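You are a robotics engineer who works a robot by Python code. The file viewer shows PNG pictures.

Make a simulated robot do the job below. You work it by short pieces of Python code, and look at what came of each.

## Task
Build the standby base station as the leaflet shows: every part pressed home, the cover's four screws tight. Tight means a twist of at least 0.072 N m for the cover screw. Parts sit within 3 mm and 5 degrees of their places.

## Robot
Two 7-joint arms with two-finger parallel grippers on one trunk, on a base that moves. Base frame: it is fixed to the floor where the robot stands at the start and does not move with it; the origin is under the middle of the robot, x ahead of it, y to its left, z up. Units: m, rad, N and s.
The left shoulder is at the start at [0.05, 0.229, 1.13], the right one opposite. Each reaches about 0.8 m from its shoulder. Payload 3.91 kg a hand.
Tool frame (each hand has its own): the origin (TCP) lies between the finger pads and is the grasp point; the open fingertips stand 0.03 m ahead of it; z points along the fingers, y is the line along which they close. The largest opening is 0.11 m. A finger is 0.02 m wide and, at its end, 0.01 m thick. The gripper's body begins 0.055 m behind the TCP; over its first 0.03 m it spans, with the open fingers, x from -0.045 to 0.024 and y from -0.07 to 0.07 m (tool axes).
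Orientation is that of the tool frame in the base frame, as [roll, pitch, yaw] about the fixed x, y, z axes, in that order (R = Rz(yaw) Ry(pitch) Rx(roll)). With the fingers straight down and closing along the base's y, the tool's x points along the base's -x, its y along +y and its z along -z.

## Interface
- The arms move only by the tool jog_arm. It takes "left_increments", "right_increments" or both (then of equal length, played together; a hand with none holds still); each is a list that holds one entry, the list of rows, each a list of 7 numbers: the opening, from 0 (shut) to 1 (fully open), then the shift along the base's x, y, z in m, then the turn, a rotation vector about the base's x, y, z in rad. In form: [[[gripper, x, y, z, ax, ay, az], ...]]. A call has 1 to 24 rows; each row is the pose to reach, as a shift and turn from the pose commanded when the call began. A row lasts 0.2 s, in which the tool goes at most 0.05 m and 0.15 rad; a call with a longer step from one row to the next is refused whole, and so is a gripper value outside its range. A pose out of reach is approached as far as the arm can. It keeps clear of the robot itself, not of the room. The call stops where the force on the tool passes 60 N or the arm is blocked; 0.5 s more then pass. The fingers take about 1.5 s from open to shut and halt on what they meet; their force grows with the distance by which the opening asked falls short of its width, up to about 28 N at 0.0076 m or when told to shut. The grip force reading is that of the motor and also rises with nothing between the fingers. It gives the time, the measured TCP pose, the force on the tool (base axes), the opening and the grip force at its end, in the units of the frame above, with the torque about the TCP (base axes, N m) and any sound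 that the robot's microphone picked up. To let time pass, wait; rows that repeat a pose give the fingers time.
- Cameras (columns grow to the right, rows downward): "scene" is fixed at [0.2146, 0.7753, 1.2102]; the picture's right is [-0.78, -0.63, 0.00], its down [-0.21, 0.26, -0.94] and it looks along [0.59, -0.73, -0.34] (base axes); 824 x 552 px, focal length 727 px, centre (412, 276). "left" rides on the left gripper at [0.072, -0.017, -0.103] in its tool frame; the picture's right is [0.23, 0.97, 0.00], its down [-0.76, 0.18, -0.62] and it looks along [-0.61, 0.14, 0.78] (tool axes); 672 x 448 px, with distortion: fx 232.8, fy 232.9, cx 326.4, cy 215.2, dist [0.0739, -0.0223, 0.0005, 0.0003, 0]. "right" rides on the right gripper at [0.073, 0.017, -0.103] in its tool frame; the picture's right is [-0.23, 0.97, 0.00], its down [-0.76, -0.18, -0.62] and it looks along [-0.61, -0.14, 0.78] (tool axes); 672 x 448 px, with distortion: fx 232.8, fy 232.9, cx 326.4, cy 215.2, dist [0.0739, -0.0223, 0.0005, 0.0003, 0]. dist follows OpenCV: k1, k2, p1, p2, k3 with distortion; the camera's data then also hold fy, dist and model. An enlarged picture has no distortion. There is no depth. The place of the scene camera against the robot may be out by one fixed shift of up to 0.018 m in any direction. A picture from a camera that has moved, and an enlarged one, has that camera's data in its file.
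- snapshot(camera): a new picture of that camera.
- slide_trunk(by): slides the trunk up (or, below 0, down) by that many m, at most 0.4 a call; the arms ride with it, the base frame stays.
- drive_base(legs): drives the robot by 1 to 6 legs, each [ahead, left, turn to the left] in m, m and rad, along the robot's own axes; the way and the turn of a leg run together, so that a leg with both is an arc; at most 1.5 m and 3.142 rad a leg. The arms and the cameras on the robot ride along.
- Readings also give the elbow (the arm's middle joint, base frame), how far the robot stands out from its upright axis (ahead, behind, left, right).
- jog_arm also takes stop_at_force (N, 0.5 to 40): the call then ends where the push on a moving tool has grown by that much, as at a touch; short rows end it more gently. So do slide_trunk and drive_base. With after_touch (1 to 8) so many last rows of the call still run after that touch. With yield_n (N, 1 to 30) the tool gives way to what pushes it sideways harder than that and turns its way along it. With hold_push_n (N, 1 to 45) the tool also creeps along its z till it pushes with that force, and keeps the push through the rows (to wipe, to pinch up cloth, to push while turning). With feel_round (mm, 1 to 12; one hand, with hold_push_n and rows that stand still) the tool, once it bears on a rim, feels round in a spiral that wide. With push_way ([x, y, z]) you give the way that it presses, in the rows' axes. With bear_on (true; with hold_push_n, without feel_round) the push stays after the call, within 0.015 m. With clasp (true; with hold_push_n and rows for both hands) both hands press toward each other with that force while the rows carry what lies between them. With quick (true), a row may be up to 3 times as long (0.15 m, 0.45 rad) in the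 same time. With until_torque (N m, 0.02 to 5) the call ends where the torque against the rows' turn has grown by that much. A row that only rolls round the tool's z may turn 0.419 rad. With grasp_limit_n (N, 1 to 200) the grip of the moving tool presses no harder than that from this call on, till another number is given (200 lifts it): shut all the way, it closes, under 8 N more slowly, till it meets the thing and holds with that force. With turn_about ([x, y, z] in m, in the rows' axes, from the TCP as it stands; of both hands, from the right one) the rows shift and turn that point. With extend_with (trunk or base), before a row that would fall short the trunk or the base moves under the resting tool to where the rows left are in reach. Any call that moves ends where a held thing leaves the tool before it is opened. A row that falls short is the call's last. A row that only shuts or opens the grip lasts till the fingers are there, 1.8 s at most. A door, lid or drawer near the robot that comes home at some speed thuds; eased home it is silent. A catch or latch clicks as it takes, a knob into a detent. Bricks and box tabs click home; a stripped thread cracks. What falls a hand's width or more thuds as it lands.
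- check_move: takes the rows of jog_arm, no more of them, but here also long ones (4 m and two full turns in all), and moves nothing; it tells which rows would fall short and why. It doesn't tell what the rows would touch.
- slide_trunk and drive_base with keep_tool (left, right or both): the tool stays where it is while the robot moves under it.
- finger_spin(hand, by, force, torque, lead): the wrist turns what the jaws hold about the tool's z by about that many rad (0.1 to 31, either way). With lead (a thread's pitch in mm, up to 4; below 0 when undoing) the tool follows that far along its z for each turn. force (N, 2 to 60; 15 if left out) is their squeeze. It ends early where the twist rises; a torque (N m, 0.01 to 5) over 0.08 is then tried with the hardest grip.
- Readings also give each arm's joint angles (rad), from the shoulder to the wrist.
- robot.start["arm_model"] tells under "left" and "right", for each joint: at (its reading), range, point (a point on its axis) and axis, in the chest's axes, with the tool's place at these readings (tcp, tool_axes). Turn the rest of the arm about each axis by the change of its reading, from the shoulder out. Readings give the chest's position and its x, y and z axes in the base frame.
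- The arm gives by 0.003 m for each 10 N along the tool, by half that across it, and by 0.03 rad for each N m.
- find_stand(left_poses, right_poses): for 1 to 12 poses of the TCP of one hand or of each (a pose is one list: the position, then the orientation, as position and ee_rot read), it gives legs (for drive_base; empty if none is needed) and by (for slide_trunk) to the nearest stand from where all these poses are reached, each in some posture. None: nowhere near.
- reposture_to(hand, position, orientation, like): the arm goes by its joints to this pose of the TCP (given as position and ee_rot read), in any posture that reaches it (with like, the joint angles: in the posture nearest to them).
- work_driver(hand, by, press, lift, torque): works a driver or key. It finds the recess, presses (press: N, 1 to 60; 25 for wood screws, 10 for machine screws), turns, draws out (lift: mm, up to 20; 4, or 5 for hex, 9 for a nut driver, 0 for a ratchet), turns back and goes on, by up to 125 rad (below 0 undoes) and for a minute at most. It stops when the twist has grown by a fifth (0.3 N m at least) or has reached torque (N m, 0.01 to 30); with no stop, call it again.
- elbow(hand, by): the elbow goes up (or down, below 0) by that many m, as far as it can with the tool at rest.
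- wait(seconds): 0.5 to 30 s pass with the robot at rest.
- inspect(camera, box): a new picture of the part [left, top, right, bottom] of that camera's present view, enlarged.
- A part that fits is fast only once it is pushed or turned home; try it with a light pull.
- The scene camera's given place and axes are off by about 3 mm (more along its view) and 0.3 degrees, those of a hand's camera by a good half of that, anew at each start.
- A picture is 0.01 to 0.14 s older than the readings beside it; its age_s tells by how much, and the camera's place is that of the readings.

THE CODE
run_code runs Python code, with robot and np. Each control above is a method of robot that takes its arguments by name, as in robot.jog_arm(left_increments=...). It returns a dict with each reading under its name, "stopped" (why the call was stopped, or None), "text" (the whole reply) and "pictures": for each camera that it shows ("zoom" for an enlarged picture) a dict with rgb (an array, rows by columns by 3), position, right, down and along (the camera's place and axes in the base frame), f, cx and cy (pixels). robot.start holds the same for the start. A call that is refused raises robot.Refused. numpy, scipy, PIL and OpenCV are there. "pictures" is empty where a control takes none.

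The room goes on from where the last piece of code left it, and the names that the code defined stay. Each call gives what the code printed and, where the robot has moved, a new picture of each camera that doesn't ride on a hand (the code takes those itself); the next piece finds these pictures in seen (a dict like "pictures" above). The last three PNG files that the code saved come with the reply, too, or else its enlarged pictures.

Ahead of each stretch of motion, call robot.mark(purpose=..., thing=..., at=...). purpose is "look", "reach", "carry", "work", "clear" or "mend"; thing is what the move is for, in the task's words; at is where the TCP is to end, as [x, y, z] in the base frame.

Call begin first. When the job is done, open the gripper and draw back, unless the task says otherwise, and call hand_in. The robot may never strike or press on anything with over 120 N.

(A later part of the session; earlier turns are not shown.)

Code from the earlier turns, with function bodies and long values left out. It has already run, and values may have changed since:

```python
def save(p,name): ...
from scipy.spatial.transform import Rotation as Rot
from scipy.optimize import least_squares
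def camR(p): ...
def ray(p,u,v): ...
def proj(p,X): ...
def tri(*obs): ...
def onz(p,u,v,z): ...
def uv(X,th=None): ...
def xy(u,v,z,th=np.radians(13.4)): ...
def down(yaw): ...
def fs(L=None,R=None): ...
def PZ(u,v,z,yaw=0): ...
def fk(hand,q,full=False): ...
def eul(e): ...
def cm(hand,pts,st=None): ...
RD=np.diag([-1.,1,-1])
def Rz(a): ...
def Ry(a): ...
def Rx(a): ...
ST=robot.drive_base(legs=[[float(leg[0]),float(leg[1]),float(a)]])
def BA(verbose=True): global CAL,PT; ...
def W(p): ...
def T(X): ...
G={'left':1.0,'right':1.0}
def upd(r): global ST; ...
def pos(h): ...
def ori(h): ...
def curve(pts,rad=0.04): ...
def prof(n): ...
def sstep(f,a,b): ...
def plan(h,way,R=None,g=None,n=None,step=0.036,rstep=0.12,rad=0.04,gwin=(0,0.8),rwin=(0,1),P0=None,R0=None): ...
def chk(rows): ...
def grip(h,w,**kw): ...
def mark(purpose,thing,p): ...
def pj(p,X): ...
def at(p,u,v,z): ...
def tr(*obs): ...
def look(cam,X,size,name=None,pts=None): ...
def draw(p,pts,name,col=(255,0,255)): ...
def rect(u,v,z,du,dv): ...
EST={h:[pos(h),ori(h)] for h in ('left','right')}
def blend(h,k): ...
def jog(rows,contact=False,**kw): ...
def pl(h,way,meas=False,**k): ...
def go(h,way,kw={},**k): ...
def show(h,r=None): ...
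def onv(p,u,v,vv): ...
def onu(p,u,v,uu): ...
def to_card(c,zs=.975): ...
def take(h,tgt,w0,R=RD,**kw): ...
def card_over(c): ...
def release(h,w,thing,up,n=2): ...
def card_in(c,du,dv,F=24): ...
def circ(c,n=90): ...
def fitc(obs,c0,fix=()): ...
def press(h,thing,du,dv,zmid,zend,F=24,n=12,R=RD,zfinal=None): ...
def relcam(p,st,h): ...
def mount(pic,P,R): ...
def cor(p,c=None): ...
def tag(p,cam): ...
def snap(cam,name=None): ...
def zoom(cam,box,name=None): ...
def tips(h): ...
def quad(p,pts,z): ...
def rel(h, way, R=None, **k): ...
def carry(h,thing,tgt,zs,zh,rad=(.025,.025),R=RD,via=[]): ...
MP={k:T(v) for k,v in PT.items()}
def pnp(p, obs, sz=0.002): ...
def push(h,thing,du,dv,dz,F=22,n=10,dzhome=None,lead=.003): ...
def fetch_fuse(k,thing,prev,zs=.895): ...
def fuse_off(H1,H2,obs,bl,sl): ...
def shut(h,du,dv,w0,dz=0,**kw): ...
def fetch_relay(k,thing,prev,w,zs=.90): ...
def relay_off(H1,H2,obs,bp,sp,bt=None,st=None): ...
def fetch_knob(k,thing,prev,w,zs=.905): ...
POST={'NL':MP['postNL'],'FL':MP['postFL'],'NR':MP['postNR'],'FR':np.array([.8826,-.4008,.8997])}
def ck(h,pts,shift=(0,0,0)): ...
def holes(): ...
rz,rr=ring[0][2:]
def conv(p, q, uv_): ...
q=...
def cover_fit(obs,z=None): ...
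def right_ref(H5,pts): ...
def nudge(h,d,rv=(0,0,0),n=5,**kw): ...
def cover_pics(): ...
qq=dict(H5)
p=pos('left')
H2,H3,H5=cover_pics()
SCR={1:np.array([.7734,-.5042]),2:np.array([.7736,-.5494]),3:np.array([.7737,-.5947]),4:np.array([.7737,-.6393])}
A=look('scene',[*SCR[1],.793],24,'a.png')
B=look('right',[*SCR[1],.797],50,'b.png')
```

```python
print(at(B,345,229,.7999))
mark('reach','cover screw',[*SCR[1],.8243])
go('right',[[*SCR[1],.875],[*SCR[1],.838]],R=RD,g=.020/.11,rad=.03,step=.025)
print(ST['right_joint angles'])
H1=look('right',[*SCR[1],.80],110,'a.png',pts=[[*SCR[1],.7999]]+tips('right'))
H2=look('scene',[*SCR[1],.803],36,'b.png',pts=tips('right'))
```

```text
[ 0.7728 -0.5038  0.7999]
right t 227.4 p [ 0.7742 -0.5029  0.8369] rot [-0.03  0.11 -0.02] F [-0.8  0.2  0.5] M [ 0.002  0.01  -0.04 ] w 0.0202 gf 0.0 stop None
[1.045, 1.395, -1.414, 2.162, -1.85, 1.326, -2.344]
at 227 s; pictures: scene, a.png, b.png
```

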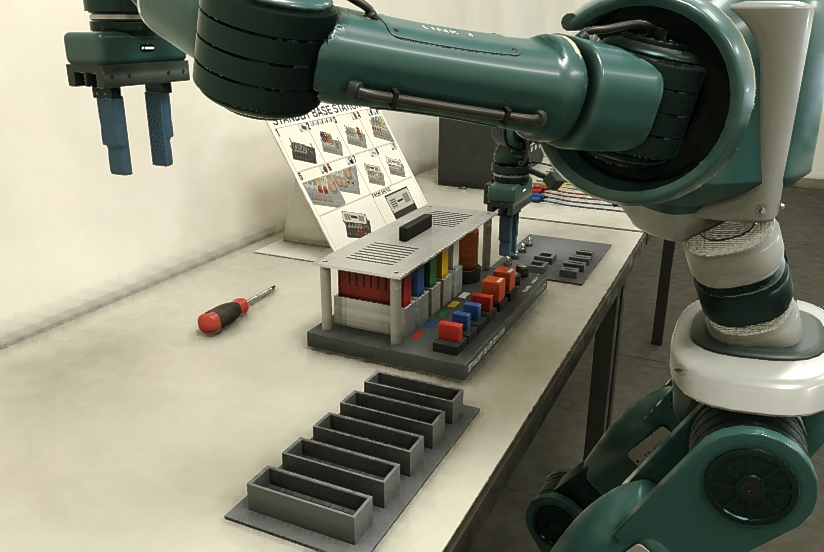

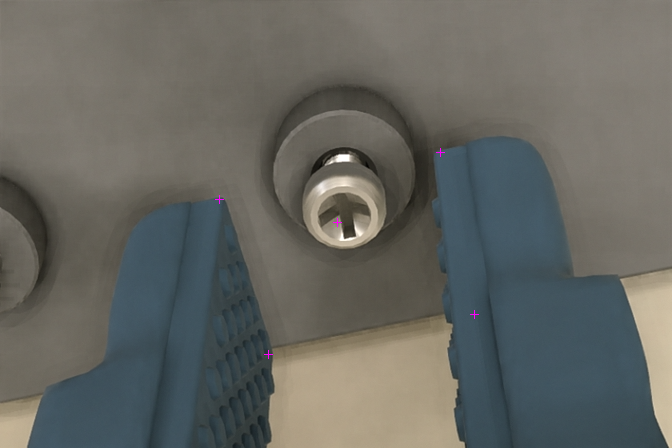

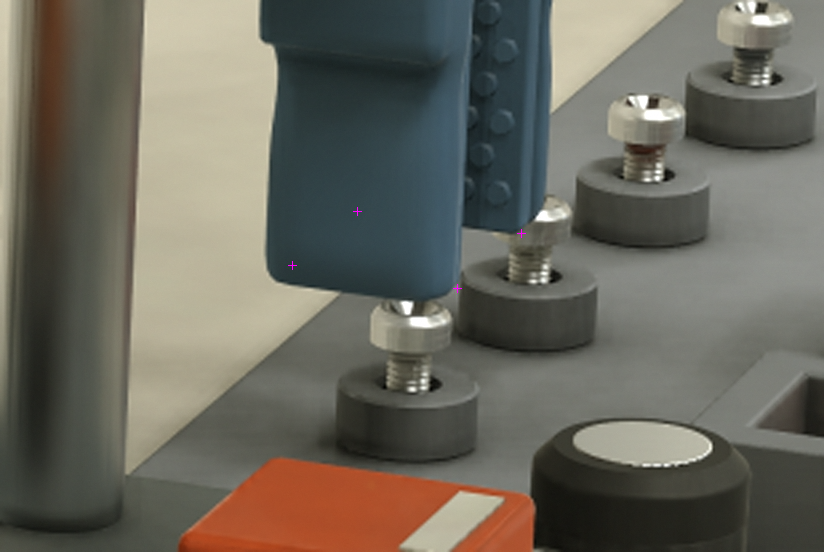

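```python
def fit_tool(H1,obs,H2=None,fobs=(),h='right'):
    P0,R=H1['tool']; w=H1['w']
    def res(d):
        q=dict(H1); q['tool']=(P0+d,R)
        r=[(pj(q,np.array(X))-np.array(x))/2 for X,x in obs]
        for loc,x in fobs: r.append((pj(H2,P0+d+R@np.array(loc))-np.array(x))/3)
        return np.r_[np.concatenate(r),d/.0015]
    s=least_squares(res,np.zeros(3),x_scale=1e-3); print('shift',s.x*1000,'res',np.round(s.fun,1))
    q=dict(H1); q['tool']=(P0+s.x,R); return q
print(pj(H2,tips('right')))
w=ST['right_gripper_width']
q=fit_tool(H1,[([*SCR[1],.7999],(345,216))],H2,[([.0097,-(w/2+.0013),.03],(521,233))]); P=q['tool'][0]; print(P)
```

```text
[[357.2743 210.6567]
 [291.7313 264.6384]
 [520.523  232.9033]
 [457.0239 287.5458]]
shift [ 0.4769 -1.0265 -0.2   ] res [ 0.   0.5 -0.6 -0.5  0.3 -0.7 -0.1]
[ 0.7747 -0.5039  0.8367]
at 227 s; pictures: none, as the robot has not moved
```

```python
p=pos('right'); rel('right',[p+np.array([*SCR[1],.8243])-P],g=.016/.11,n=3)
H1=look('right',[*SCR[1],.80],110,'a.png',pts=[[*SCR[1],.7999]]+tips('right'))
H2=look('scene',[*SCR[1],.803],36,'b.png',pts=tips('right')); print(pj(H2,tips('right')))
```

```text
right t 228.5 p [ 0.7729 -0.5046  0.8247] rot [-0.03  0.11 -0.02] F [-0.3  0.7 -1. ] M [ 0.012  0.007 -0.01 ] w 0.0165 gf 0.0 stop None
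[[362.6906 314.6589]
 [308.1209 360.9474]
 [525.564  337.471 ]
 [472.6954 384.3237]]
at 228 s; pictures: scene, a.png, b.png
```

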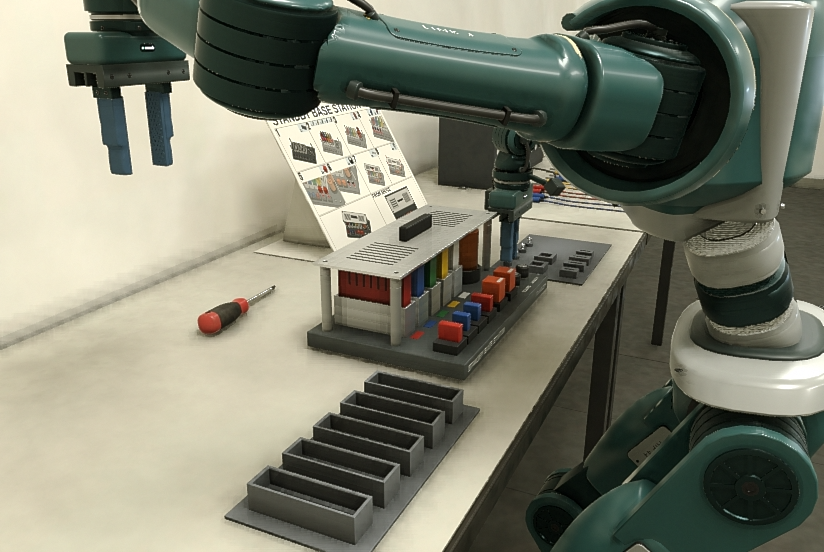

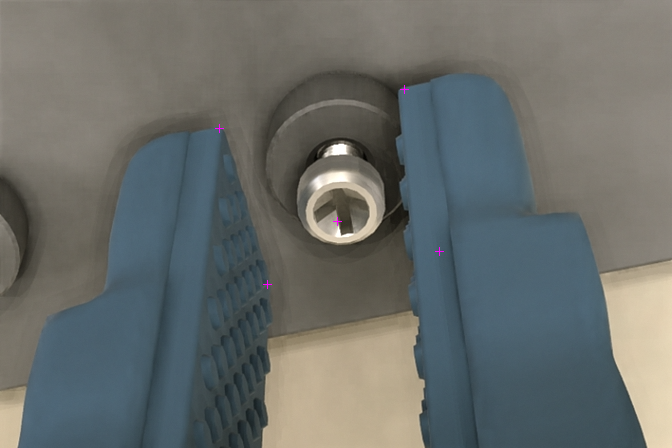

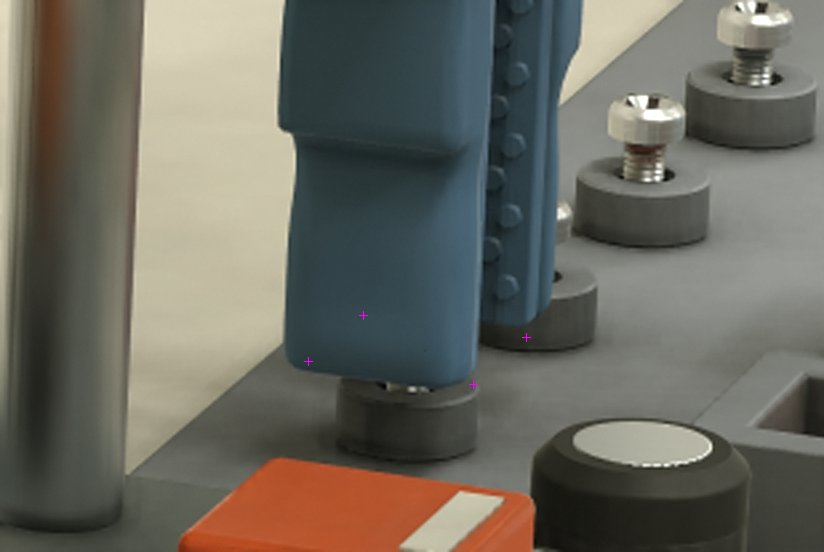

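```python
w=ST['right_gripper_width']
q=fit_tool(H1,[([*SCR[1],.7999],(341.5,213))],H2,[([.0097,-(w/2+.0013),.03],(529,325))]); P=q['tool'][0]; print(P)
e=np.array([*SCR[1],.8248])-P; print(e)
shut('right',e[0],e[1],.0125,dz=e[2])
H1=look('right',[*SCR[1],.80],90,'a.png',pts=[[*SCR[1],.7999]]+tips('right'))
H2=look('scene',[*SCR[1],.803],36,'b.png',pts=tips('right')); print(pj(H2,tips('right')))
```

```text
shift [-0.0327 -0.4861  1.3661] res [ 0.1  0.3 -0.4 -0.  -0.  -0.3  0.9]
[ 0.7729 -0.505   0.8261]
[ 0.0005  0.0008 -0.0013]
right t 229.1 p [ 0.7743 -0.5036  0.8254] rot [0.03 0.06 0.04] F [ 0.5 -0.1  1.5] M [-0.005 -0.019  0.03 ] w 0.0081 gf 27.7 stop None
[[336.7996 319.5151]
 [306.2165 345.3252]
 [500.0655 342.5425]
 [470.4374 368.6685]]
at 229 s; pictures: scene, a.png, b.png
```

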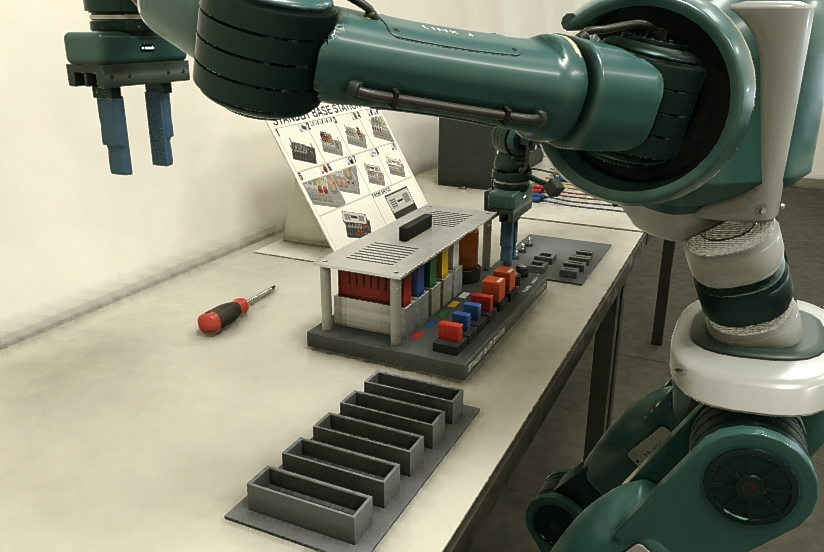

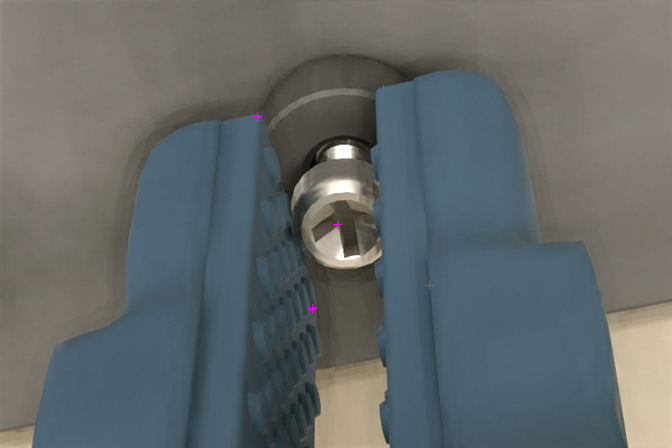

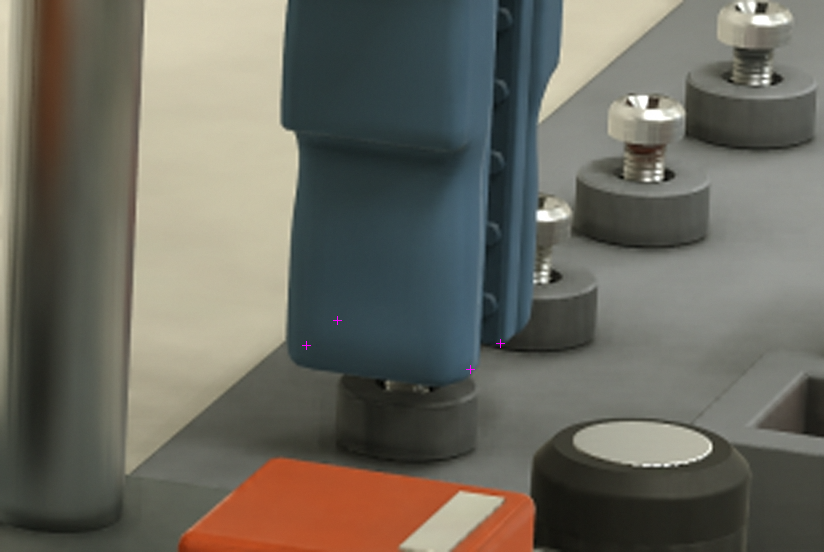

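```python
CT=.9037
HOLE={'NR':np.array([.7794,-.4015]),'FR':np.array([.8832,-.4014]),'NL':np.array([.7792,-.0657]),'FL':np.array([.8829,-.0656])}
carry('right','cover screw',HOLE['NR'],.968,.950,rad=(.03,.012))
H1=look('right',[*HOLE['NR'],CT+.006],80,'a.png',pts=[[*HOLE['NR'],CT]]+tips('right'))
H2=look('scene',[*HOLE['NR'],CT+.008],36,'b.png',pts=tips('right')); print(pj(H2,tips('right')))
```

```text
right t 231.8 p [ 0.781  -0.402   0.9486] rot [0.03 0.11 0.04] F [-0.8 -0.2  0. ] M [ 0.008 -0.053  0.   ] w 0.0081 gf 28.0 stop None
[[330.7645 187.4609]
 [294.492  209.2568]
 [508.9139 206.9276]
 [473.7735 229.0184]]
at 232 s; pictures: scene, a.png, b.png
```

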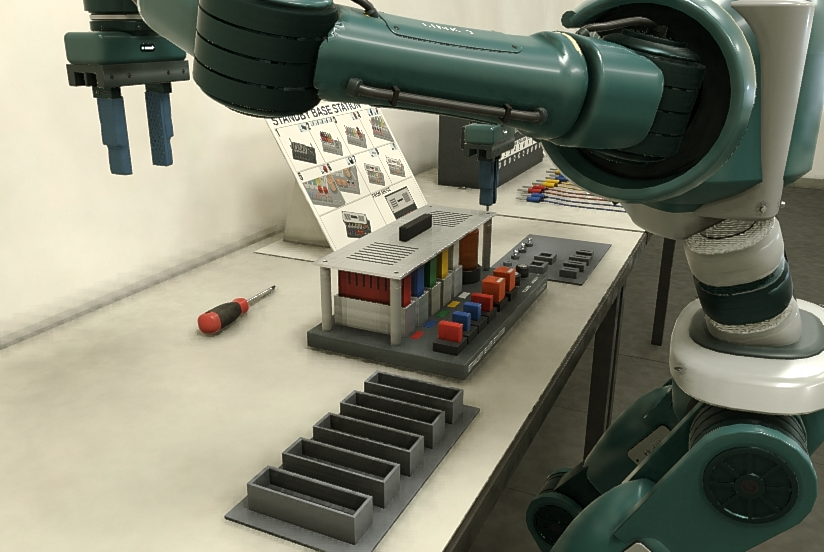

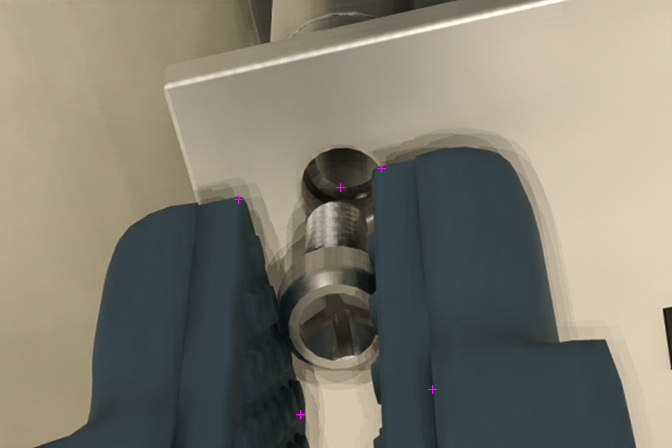

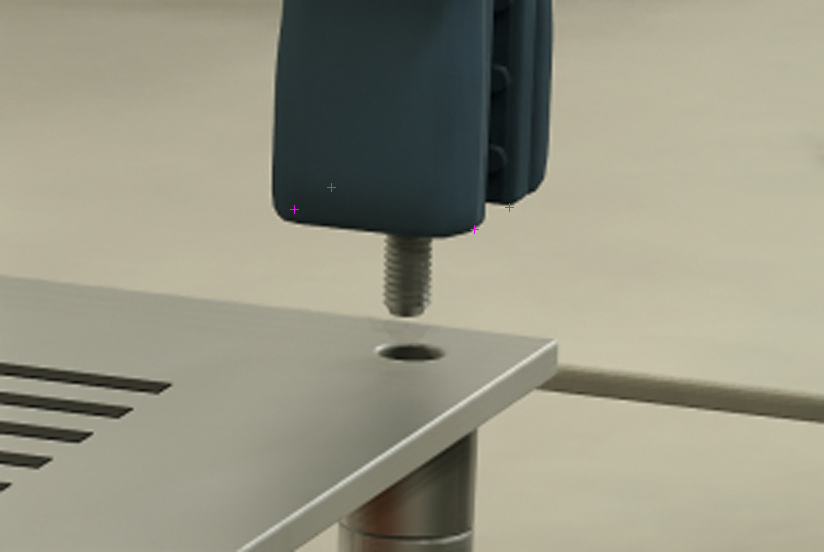

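```python
def screw_off(k,hole_h,corner_s,tip_s,hole_s,head_h):
    w=ST['right_gripper_width']
    q=fit_tool(H1,[([*HOLE[k],CT],hole_h)],H2,[([.0097,-(w/2+.0013),.03],corner_s)]); P,R=q['tool']
    vb=(P+R@[0,0,.04])[1]; tip=onv(H2,*tip_s,vb); hs=onv(H2,*hole_s,HOLE[k][1])
    head=at(q,*head_h,tip[2]+.016)
    print('tool',P,'tip',tip,'head',head,'hole',hs); return np.array([hs[0]-tip[0],HOLE[k][1]-vb,hs[2]-tip[2]]),P
d,P=screw_off('NR',(343,186),(516,203),(407,313),(409.5,352),(339,328)); print(d)
```

```text
shift [-0.3062 -0.2299  0.5453] res [ 0.2  0.6 -1.1 -0.5 -0.2 -0.2  0.4]
tool [ 0.7807 -0.4023  0.9491] tip [ 0.78   -0.4022  0.9076] head [ 0.7807 -0.4023  0.9236] hole [ 0.7793 -0.4015  0.9037]
[-0.0007  0.0007 -0.0039]
at 232 s; pictures: none, as the robot has not moved
```

```python
p=pos('right')
rel('right',[p+[d[0],d[1],-.0015],p+[d[0],d[1],-.0135]],n=10,rad=.001,kw=dict(stop_at_force=3.5)); print(pos('right')-p)
H1=look('right',[*HOLE['NR'],CT+.004],80,'a.png',pts=[[*HOLE['NR'],CT]])
H2=look('scene',[*HOLE['NR'],CT+.008],36,'b.png',pts=tips('right')); print(pj(H2,tips('right')))
```

```text
right t 234.5 p [ 0.7783 -0.4011  0.9371] rot [0.26 0.11 0.04] F [-1.3  3.2 -0.2] M [ 0.029  0.034 -0.02 ] w 0.0081 gf 28.6 stop stopped in row 10 (right hand): the force on the tool changed by as much as was asked; the commanded pose now lies on the row's line, as far along as the tool got
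    stopped in row 10 (right hand): the force on the tool changed by as much as was asked; the commanded pose now lies on the row's line, as far along as the tool got
[-0.0027  0.0009 -0.0115]
[[347.2743 301.1769]
 [311.1977 323.4029]
 [525.263  321.3634]
 [490.3188 343.8927]]
at 235 s; pictures: scene, a.png, b.png
```

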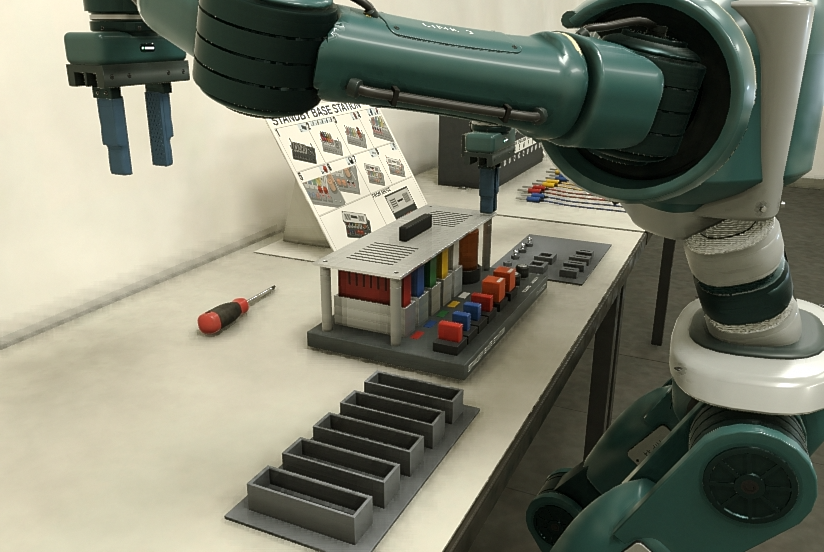

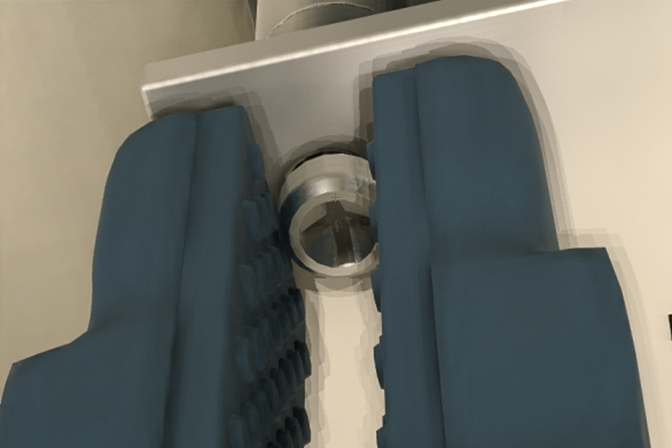

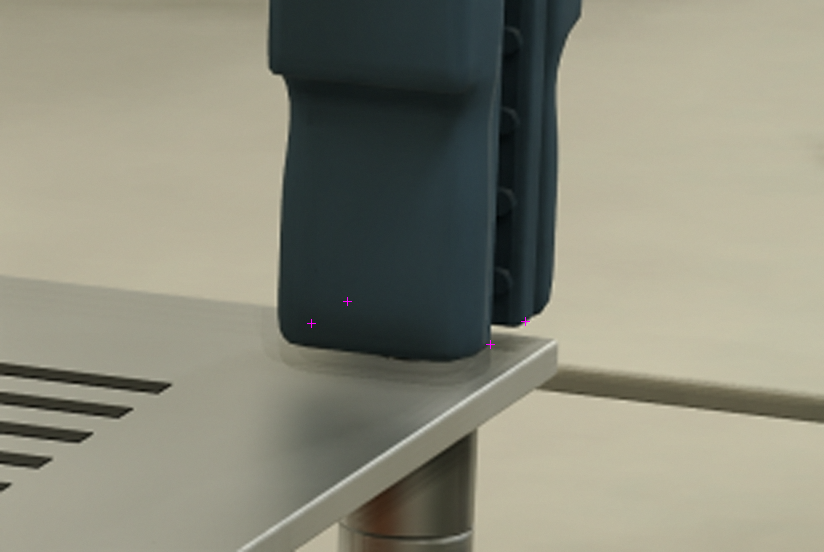

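```python
mark('work','cover screw',pos('right')-[0,0,.001])
r=upd(robot.finger_spin(hand='right',by=10,lead=0.6)); show('right'); print(r['text'])
EST['right']=[pos('right'),ori('right')]; G['right']=ST['right_gripper_width']/.11
H1=look('right',[*HOLE['NR'],CT+.004],80,'a.png',pts=[[*HOLE['NR'],CT]])
H2=look('scene',[*HOLE['NR'],CT+.008],36,'b.png',pts=tips('right')); print(pj(H2,tips('right')))
```

```text
right t 260.6 p [ 0.7776 -0.4008  0.9356] rot [  0.36  -0.39 146.83] F [0.  0.5 0. ] M [-0.002 -0.01   0.   ] w 0.0158 gf 0.0 stop None
    fingers rolled: 10.001 | strokes: 4
time: 260.6
left_position: [0.8884, 0.3774, 1.0869]
left_ee_rot: [-3.14, -0.002, -2.913]
left_force: [-1.2, 0.6, -0.6]
left_mean force: [-0.07, 0.03, 0.08]
left_ft_torque: [0.0, 0.03, -0.02]
left_gripper_width: 0.0448
left_grasp_force: 0.1
left_joint angles: [1.78, 0.885, -1.45, 1.403, -1.482, 1.874, -2.609]
left_elbow: [0.6075, 0.4429, 1.1874]
right_position: [0.8493, -0.2097, 0.9356]
right_ee_rot: [-3.138, 0.006, -0.345]
right_force: [-0.1, 0.5, 0.0]
right_mean force: [-0.17, 0.07, -0.15]
right_ft_torque: [0.0, -0.01, 0.0]
right_gripper_width: 0.0158
right_grasp_force: 0.0
right_joint angles: [0.906, 1.031, -0.876, 2.295, -1.747, 1.852, 1.705]
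right_elbow: [0.7697, -0.4897, 1.0435]
trunk travel left (down, up): [-0.361, 0.142]
robot x, y, heading: [0.4678, -0.0648, 0.234]
stands out: [0.559, 0.295, 0.519, 0.556]
chest position: [0.4683, -0.0606, 1.1418]
chest axes: [[0.972, 0.2348, 0.0], [-0.2348, 0.972, 0.0], [0.0, 0.0, 1.0]]
fingers rolled: 10.001
strokes: 4
[[408.8928 368.8303]
 [553.2177 346.932 ]
 [295.1821 329.4238]
 [438.4862 308.1061]]
at 261 s; pictures: scene, a.png, b.png
```

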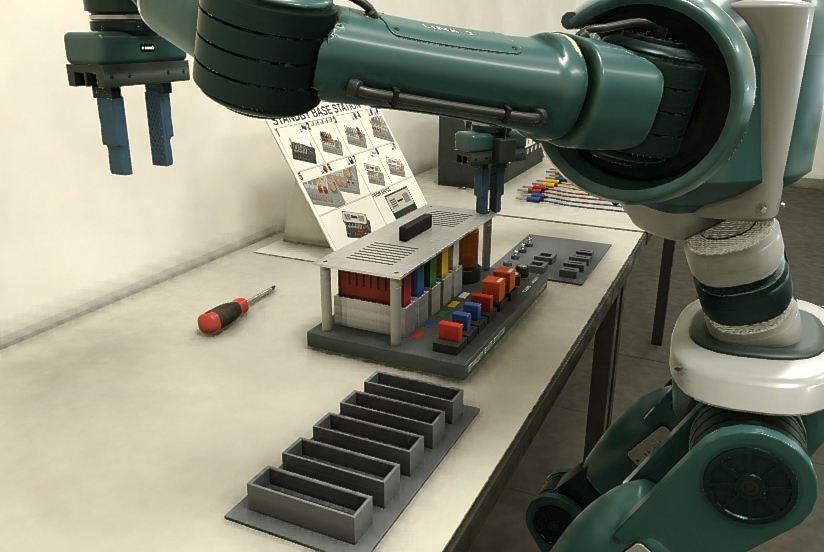

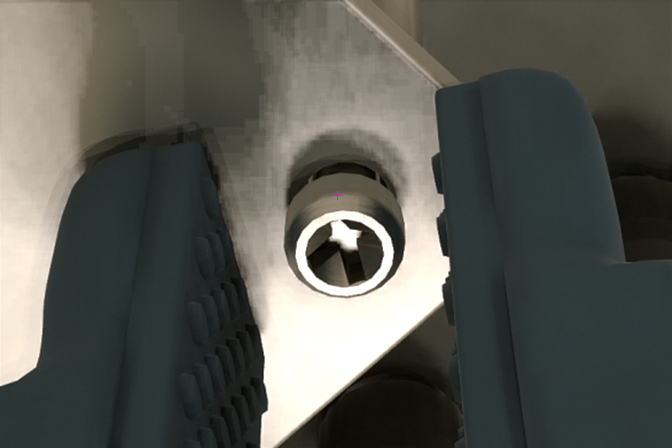

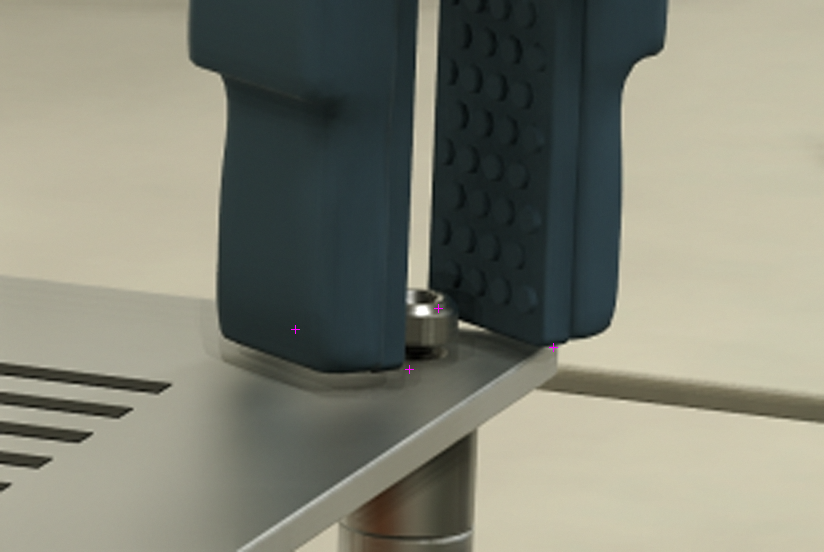

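```python
def spin(by,lead,**kw):
    r=upd(robot.finger_spin(hand='right',by=by,lead=lead,**kw)); show('right'); print(ST['right_joint angles'])
    EST['right']=[pos('right'),ori('right')]; G['right']=ST['right_gripper_width']/.11; return r
def screw_pics(k):
    a=look('right',[*HOLE[k],CT+.004],80,'a.png',pts=[[*HOLE[k],CT]])
    b=look('scene',[*HOLE[k],CT+.008],36,'b.png',pts=tips('right')); print(np.round(pj(b,tips('right'))).tolist(),np.round(pj(b,[[*HOLE[k],CT],[*HOLE[k],CT+.004]])).tolist()); return a,b
r=spin(22,0.5,torque=0.11)
H1,H2=screw_pics('NR')
```

```text
right t 330.2 p [ 0.7785 -0.4005  0.9359] rot [  -0.49    1.23 -142.98] F [-0.3 -0.1 -0.7] M [-0.01   0.002 -0.02 ] w 0.0153 gf 0.1 stop it turns too hard, or the strokes slip, at about 0.10 N m
    fingers rolled: 16.912 | strokes: 8 | stopped: it turns too hard, or the strokes slip, at about 0.10 N m
[0.88, 1.021, -0.845, 2.286, -1.747, 1.868, 0.471]
[[534.0, 351.0], [481.0, 312.0], [351.0, 360.0], [300.0, 320.0]] [[408.0, 352.0], [410.0, 314.0]]
at 330 s; pictures: scene, a.png, b.png
```

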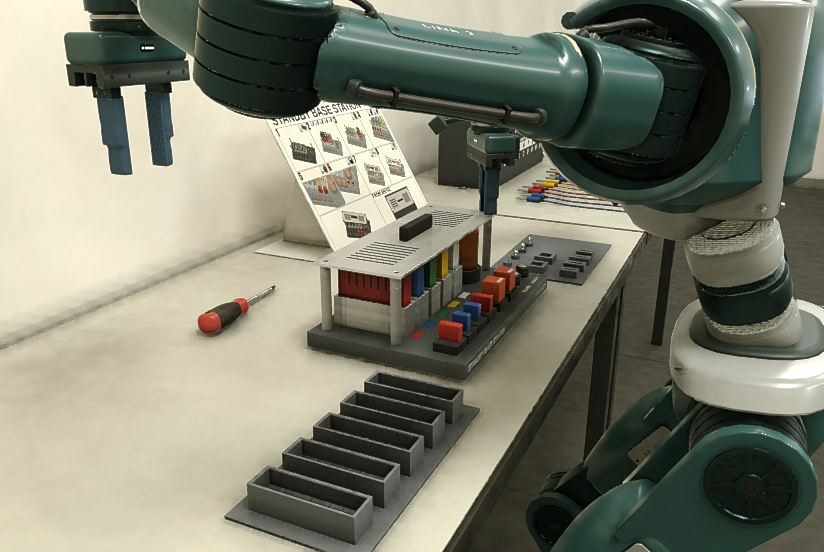

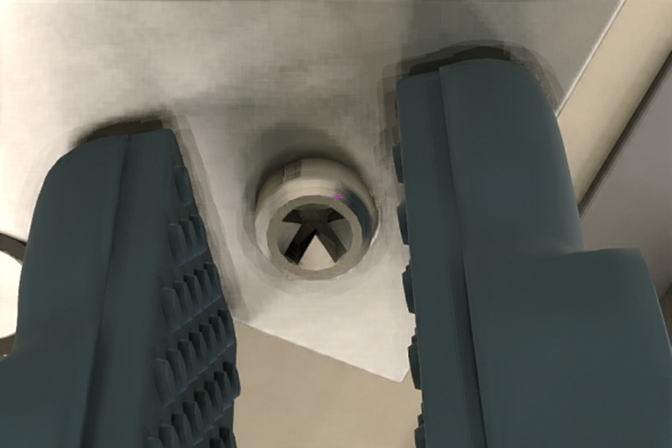

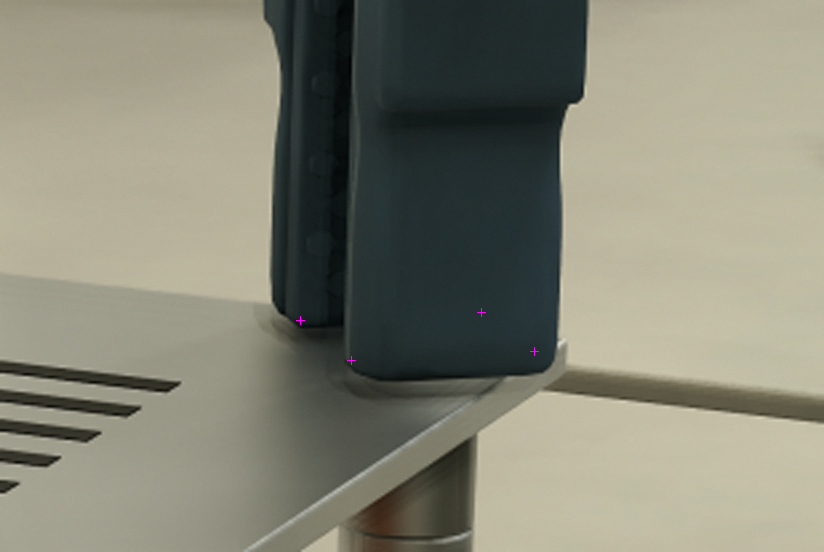

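```python
H2=look('scene',[.831,-.0653,.903],110,'a.png',pts=[v+[0,0,.0041] for v in POST.values()])
H3=look('scene',[.84,-.401,.903],80,'b.png',pts=[v+[0,0,.0041] for v in POST.values()])
H4=look('scene',[.72,-.25,.84],160,'c.png',pts=[[.711,-.3853,.828],[*POST['NR'][:2],.806],MP['s1 n+'],MP['s5 n-']])
```

```text
at 330 s; pictures: a.png, b.png, c.png
```

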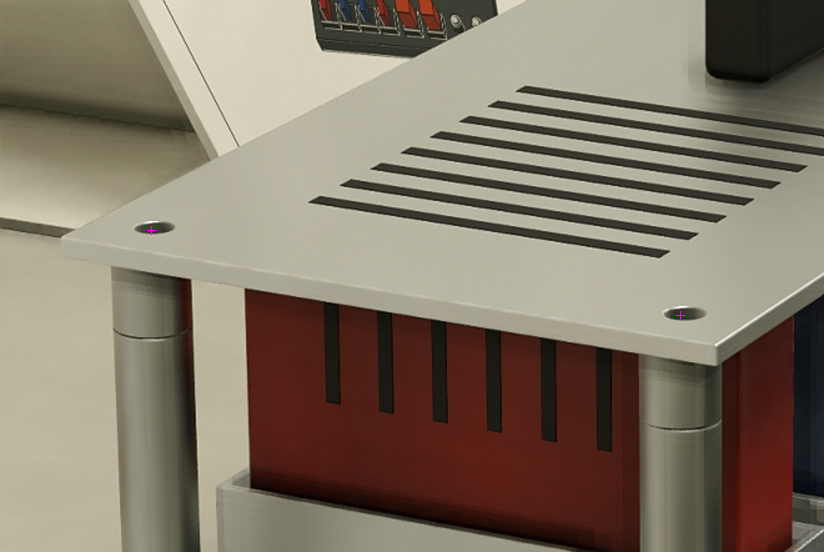

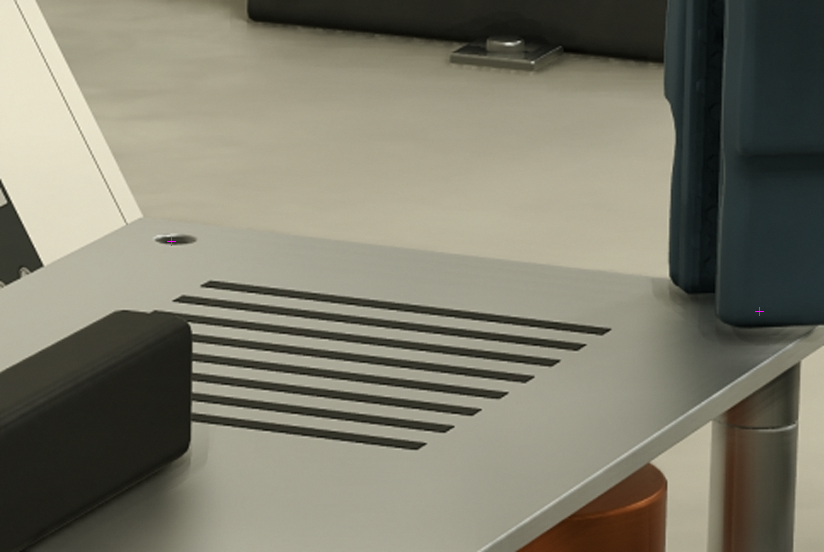

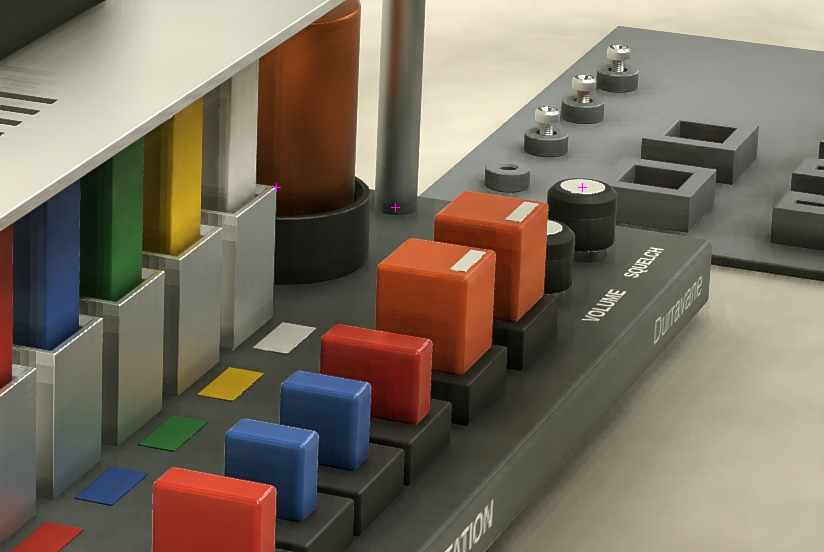

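```python
HA=look('right',[*HOLE['NR'],CT+.004],50,'a.png')
mark('work','cover screw',pos('right'))
grip('right',0)
r=jog({'right':[[0,0,0,0,0,0,-a] for a in (.05,.10,.15,.20,.25,.30)]},contact=True)
ms=[ST['right_ft_torque'][2]]
for i in range(3):
    upd(robot.wait(seconds=.5)); ms.append(ST['right_ft_torque'][2])
print(ms)
HB=look('right',[*HOLE['NR'],CT+.004],50,'b.png')
```

```text
right t 330.8 p [ 0.7783 -0.4003  0.9359] rot [  -0.23    0.45 -143.15] F [-0.4  0.8  0. ] M [-0.039  0.009  0.04 ] w 0.0077 gf 28.5 stop None
right t 332.3 p [ 0.7784 -0.4004  0.9359] rot [  -0.12    0.69 -159.88] F [-0.4 -0.1 -0.3] M [-0.007 -0.029  0.02 ] w 0.0074 gf 28.1 stop None
[0.02, -0.04, 0.0, -0.03]
at 334 s; pictures: scene, a.png, b.png
```

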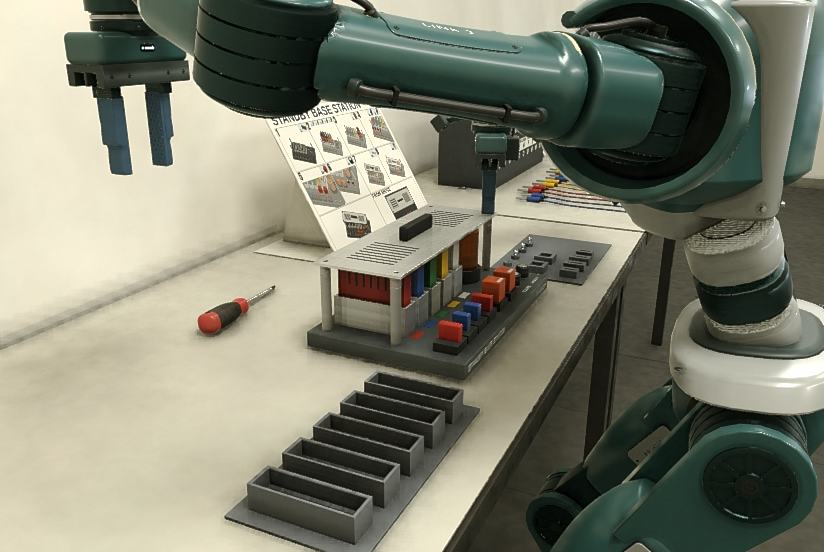

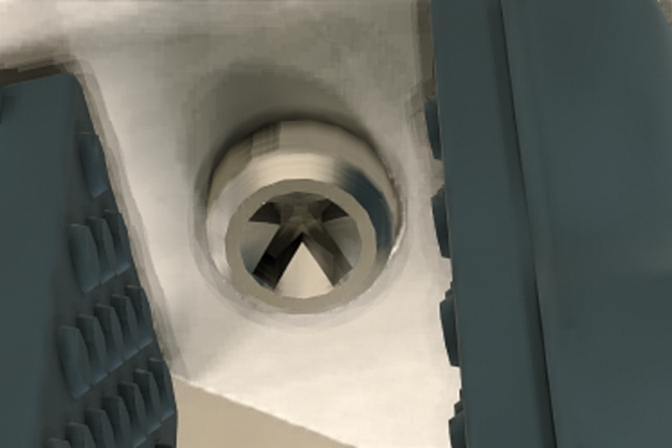

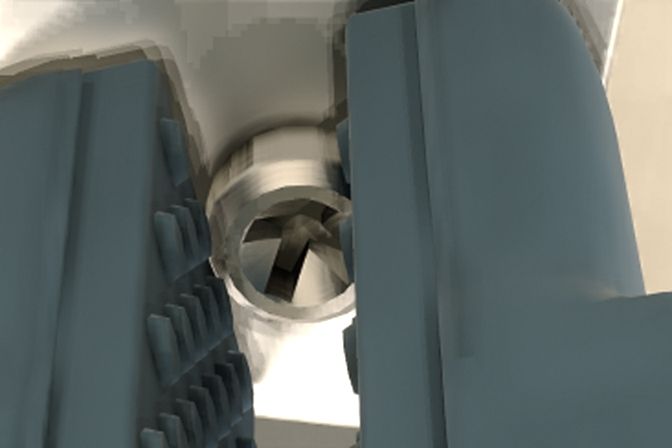

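```python
r=jog({'right':[[0,0,0,0,0,0,-.04*i] for i in range(1,9)]},contact=True,until_torque=0.085)
print(r['stopped'])
HB2=look('right',[*HOLE['NR'],CT+.004],50,'b.png')
```

```text
right t 336.2 p [ 0.7784 -0.4005  0.9359] rot [   0.15    0.67 -175.58] F [ 0.2 -0.   0.2] M [-0.065 -0.015 -0.02 ] w 0.0073 gf 27.5 stop stopped in row 8 (right hand): the torque grew by the amount asked; the commanded pose is now the measured one
    stopped in row 8 (right hand): the torque grew by the amount asked; the commanded pose is now the measured one
stopped in row 8 (right hand): the torque grew by the amount asked; the commanded pose is now the measured one
at 336 s; pictures: scene, b.png
```

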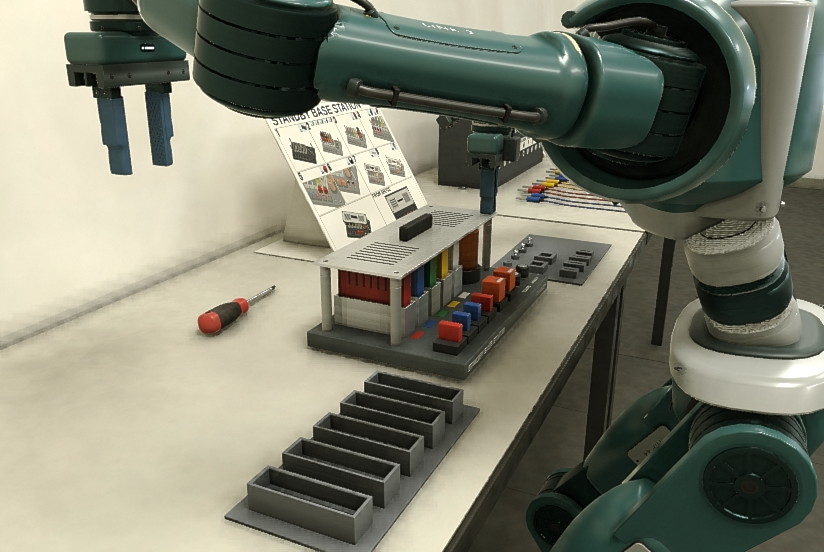

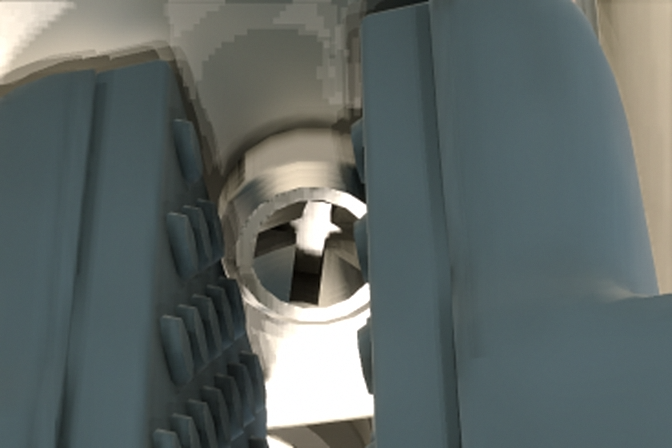

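```python
release('right',.016,'cover screw',.97)
p=pos('right'); mark('reach','second cover screw',[*SCR[2],.8248])
def turn_rows(h,way,yaw0,yaw1,g,n,rad,rwin=(.1,.85),gwin=(.2,.8)):
    # like pl(), but with the yaw run from yaw0 to yaw1 whatever its size
    P0,R0=EST[h]; c,s=curve([P0]+list(way),rad); rows=[]
    tilt=Rot.from_matrix(Rz(yaw0)@RD@R0.T).as_rotvec()
    for f in prof(n):
        pp=np.array([np.interp(f*s[-1],s,c[:,k]) for k in range(3)]); a=sstep(f,*rwin)
        Rr=Rz((yaw1-yaw0)*a)@Rot.from_rotvec(tilt*a).as_matrix()
        rows.append([float(G[h]+(g-G[h])*sstep(f,*gwin))]+[float(x) for x in W(pp-P0)]+[float(x) for x in W(Rot.from_matrix(Rr).as_rotvec())])
    return rows
def yaw(h):
    M=EST[h][1]@RD.T; return np.arctan2(M[1,0],M[0,0])
print(np.degrees(yaw('right')),ST['right_joint angles'])
A=look('scene',[*POST['FL'][:2],.897],36,'a.png'); B=look('scene',[*POST['NL'][:2],.897],36,'b.png')
```

```text
right t 336.8 p [ 0.7783 -0.4005  0.9359] rot [   0.15    0.67 -175.46] F [ 0.3  0.3 -0.7] M [0.012 0.007 0.03 ] w 0.0164 gf 0.1 stop None
-175.46642101240522 [0.935, 1.047, -0.916, 2.295, -1.744, 1.826, 1.047]
at 337 s; pictures: scene, a.png, b.png
```

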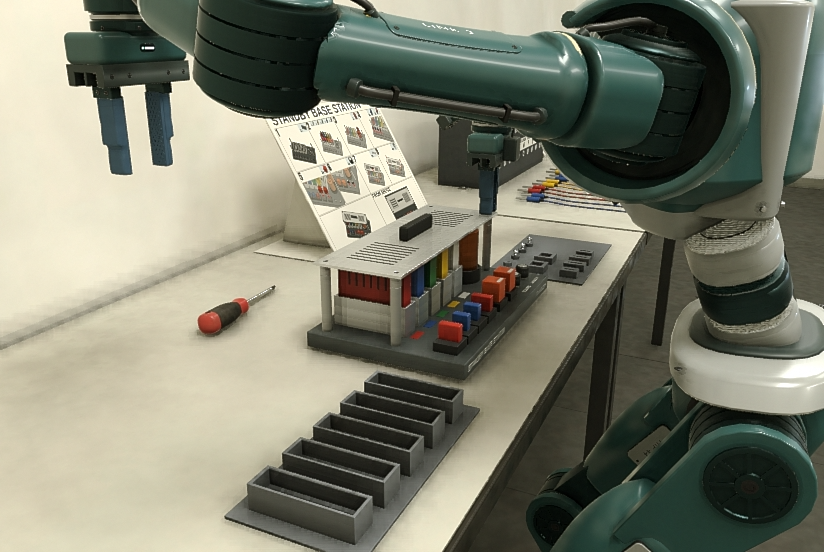

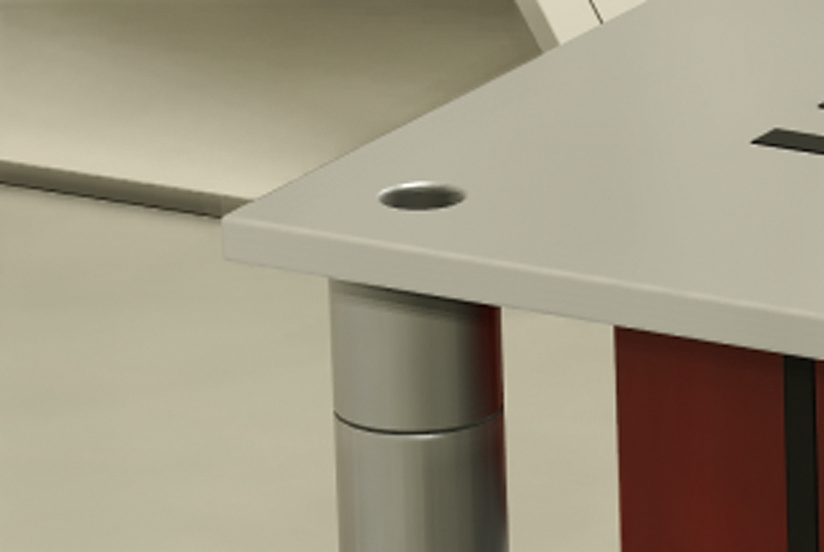

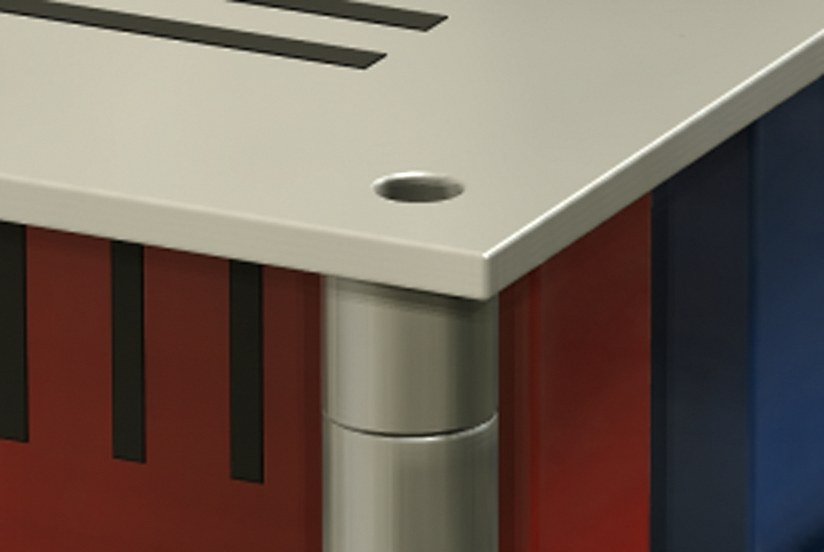

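```python
for p_,k,hl,rg in ((A,'FL',(422.5,196),[(334,409),(420,433),(504,407)]),(B,'NL',(418.5,188),[(323,411),(410,436),(498,412)])):
    w=fitc([(p_,rg)],[*POST[k][:2],rz,rr],fix=(2,3)); h=at(p_,*hl,CT); print(k,w[0],h,(h-w[0][:3])[:2]*1000)
def turn_rows(h,way,yaw0,yaw1,g,rad,gwin=(.2,.8),n=None,tiltR=None):
    P0,R0=EST[h]; c,s=curve([P0]+list(way),rad); rows=[]
    n=n or int(np.clip(max(abs(yaw1-yaw0)/.125,s[-1]/.026)+1,4,24))
    tilt=Rot.from_matrix(Rz(yaw0)@RD@R0.T).as_rotvec()
    for i,f in enumerate(prof(n)):
        pp=np.array([np.interp(f*s[-1],s,c[:,k]) for k in range(3)]); a=(i+1)/n
        Rr=Rz((yaw1-yaw0)*a)@Rot.from_rotvec(tilt*a).as_matrix()
        rows.append([float(G[h]+(g-G[h])*sstep(f,*gwin))]+[float(x) for x in W(pp-P0)]+[float(x) for x in W(Rot.from_matrix(Rr).as_rotvec())])
    return rows
p=pos('right')
rows={'right':turn_rows('right',[[p[0],p[1],.962],[*SCR[2],.962],[*SCR[2],.838]],yaw('right'),0,.020/.11,[.015,.06])}
t=chk(rows); print(t)
if 'every row' in t:
    jog(rows); print(ST['right_joint angles'])
    H1=look('right',[*SCR[2],.80],110,'a.png',pts=[[*SCR[2],.7999]]+tips('right'))
    H2=look('scene',[*SCR[2],.803],36,'b.png',pts=tips('right')); print(pj(H2,tips('right')))
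    H3=look('scene',[*HOLE['NR'],CT+.008],36,'c.png')
```

```text
FL [ 0.8838 -0.0662  0.8857  0.0071] [ 0.8831 -0.0668  0.9037] [-0.6344 -0.5524]
NL [ 0.7796 -0.066   0.8857  0.0071] [ 0.7791 -0.0664  0.9037] [-0.4955 -0.4218]
every row is in reach
right t 342.0 p [ 0.7744 -0.55    0.8367] rot [ 0.21 -0.11  0.27] F [-0.5  0.4  0.2] M [ 0.029 -0.007 -0.03 ] w 0.0205 gf 0.0 stop None
[0.689, 1.482, -1.052, 2.087, -1.815, 1.292, -2.522]
[[355.6191 201.5285]
 [294.0344 252.3849]
 [514.9636 222.9242]
 [455.3729 274.392 ]]
at 342 s; pictures: scene, a.png, b.png, c.png
```

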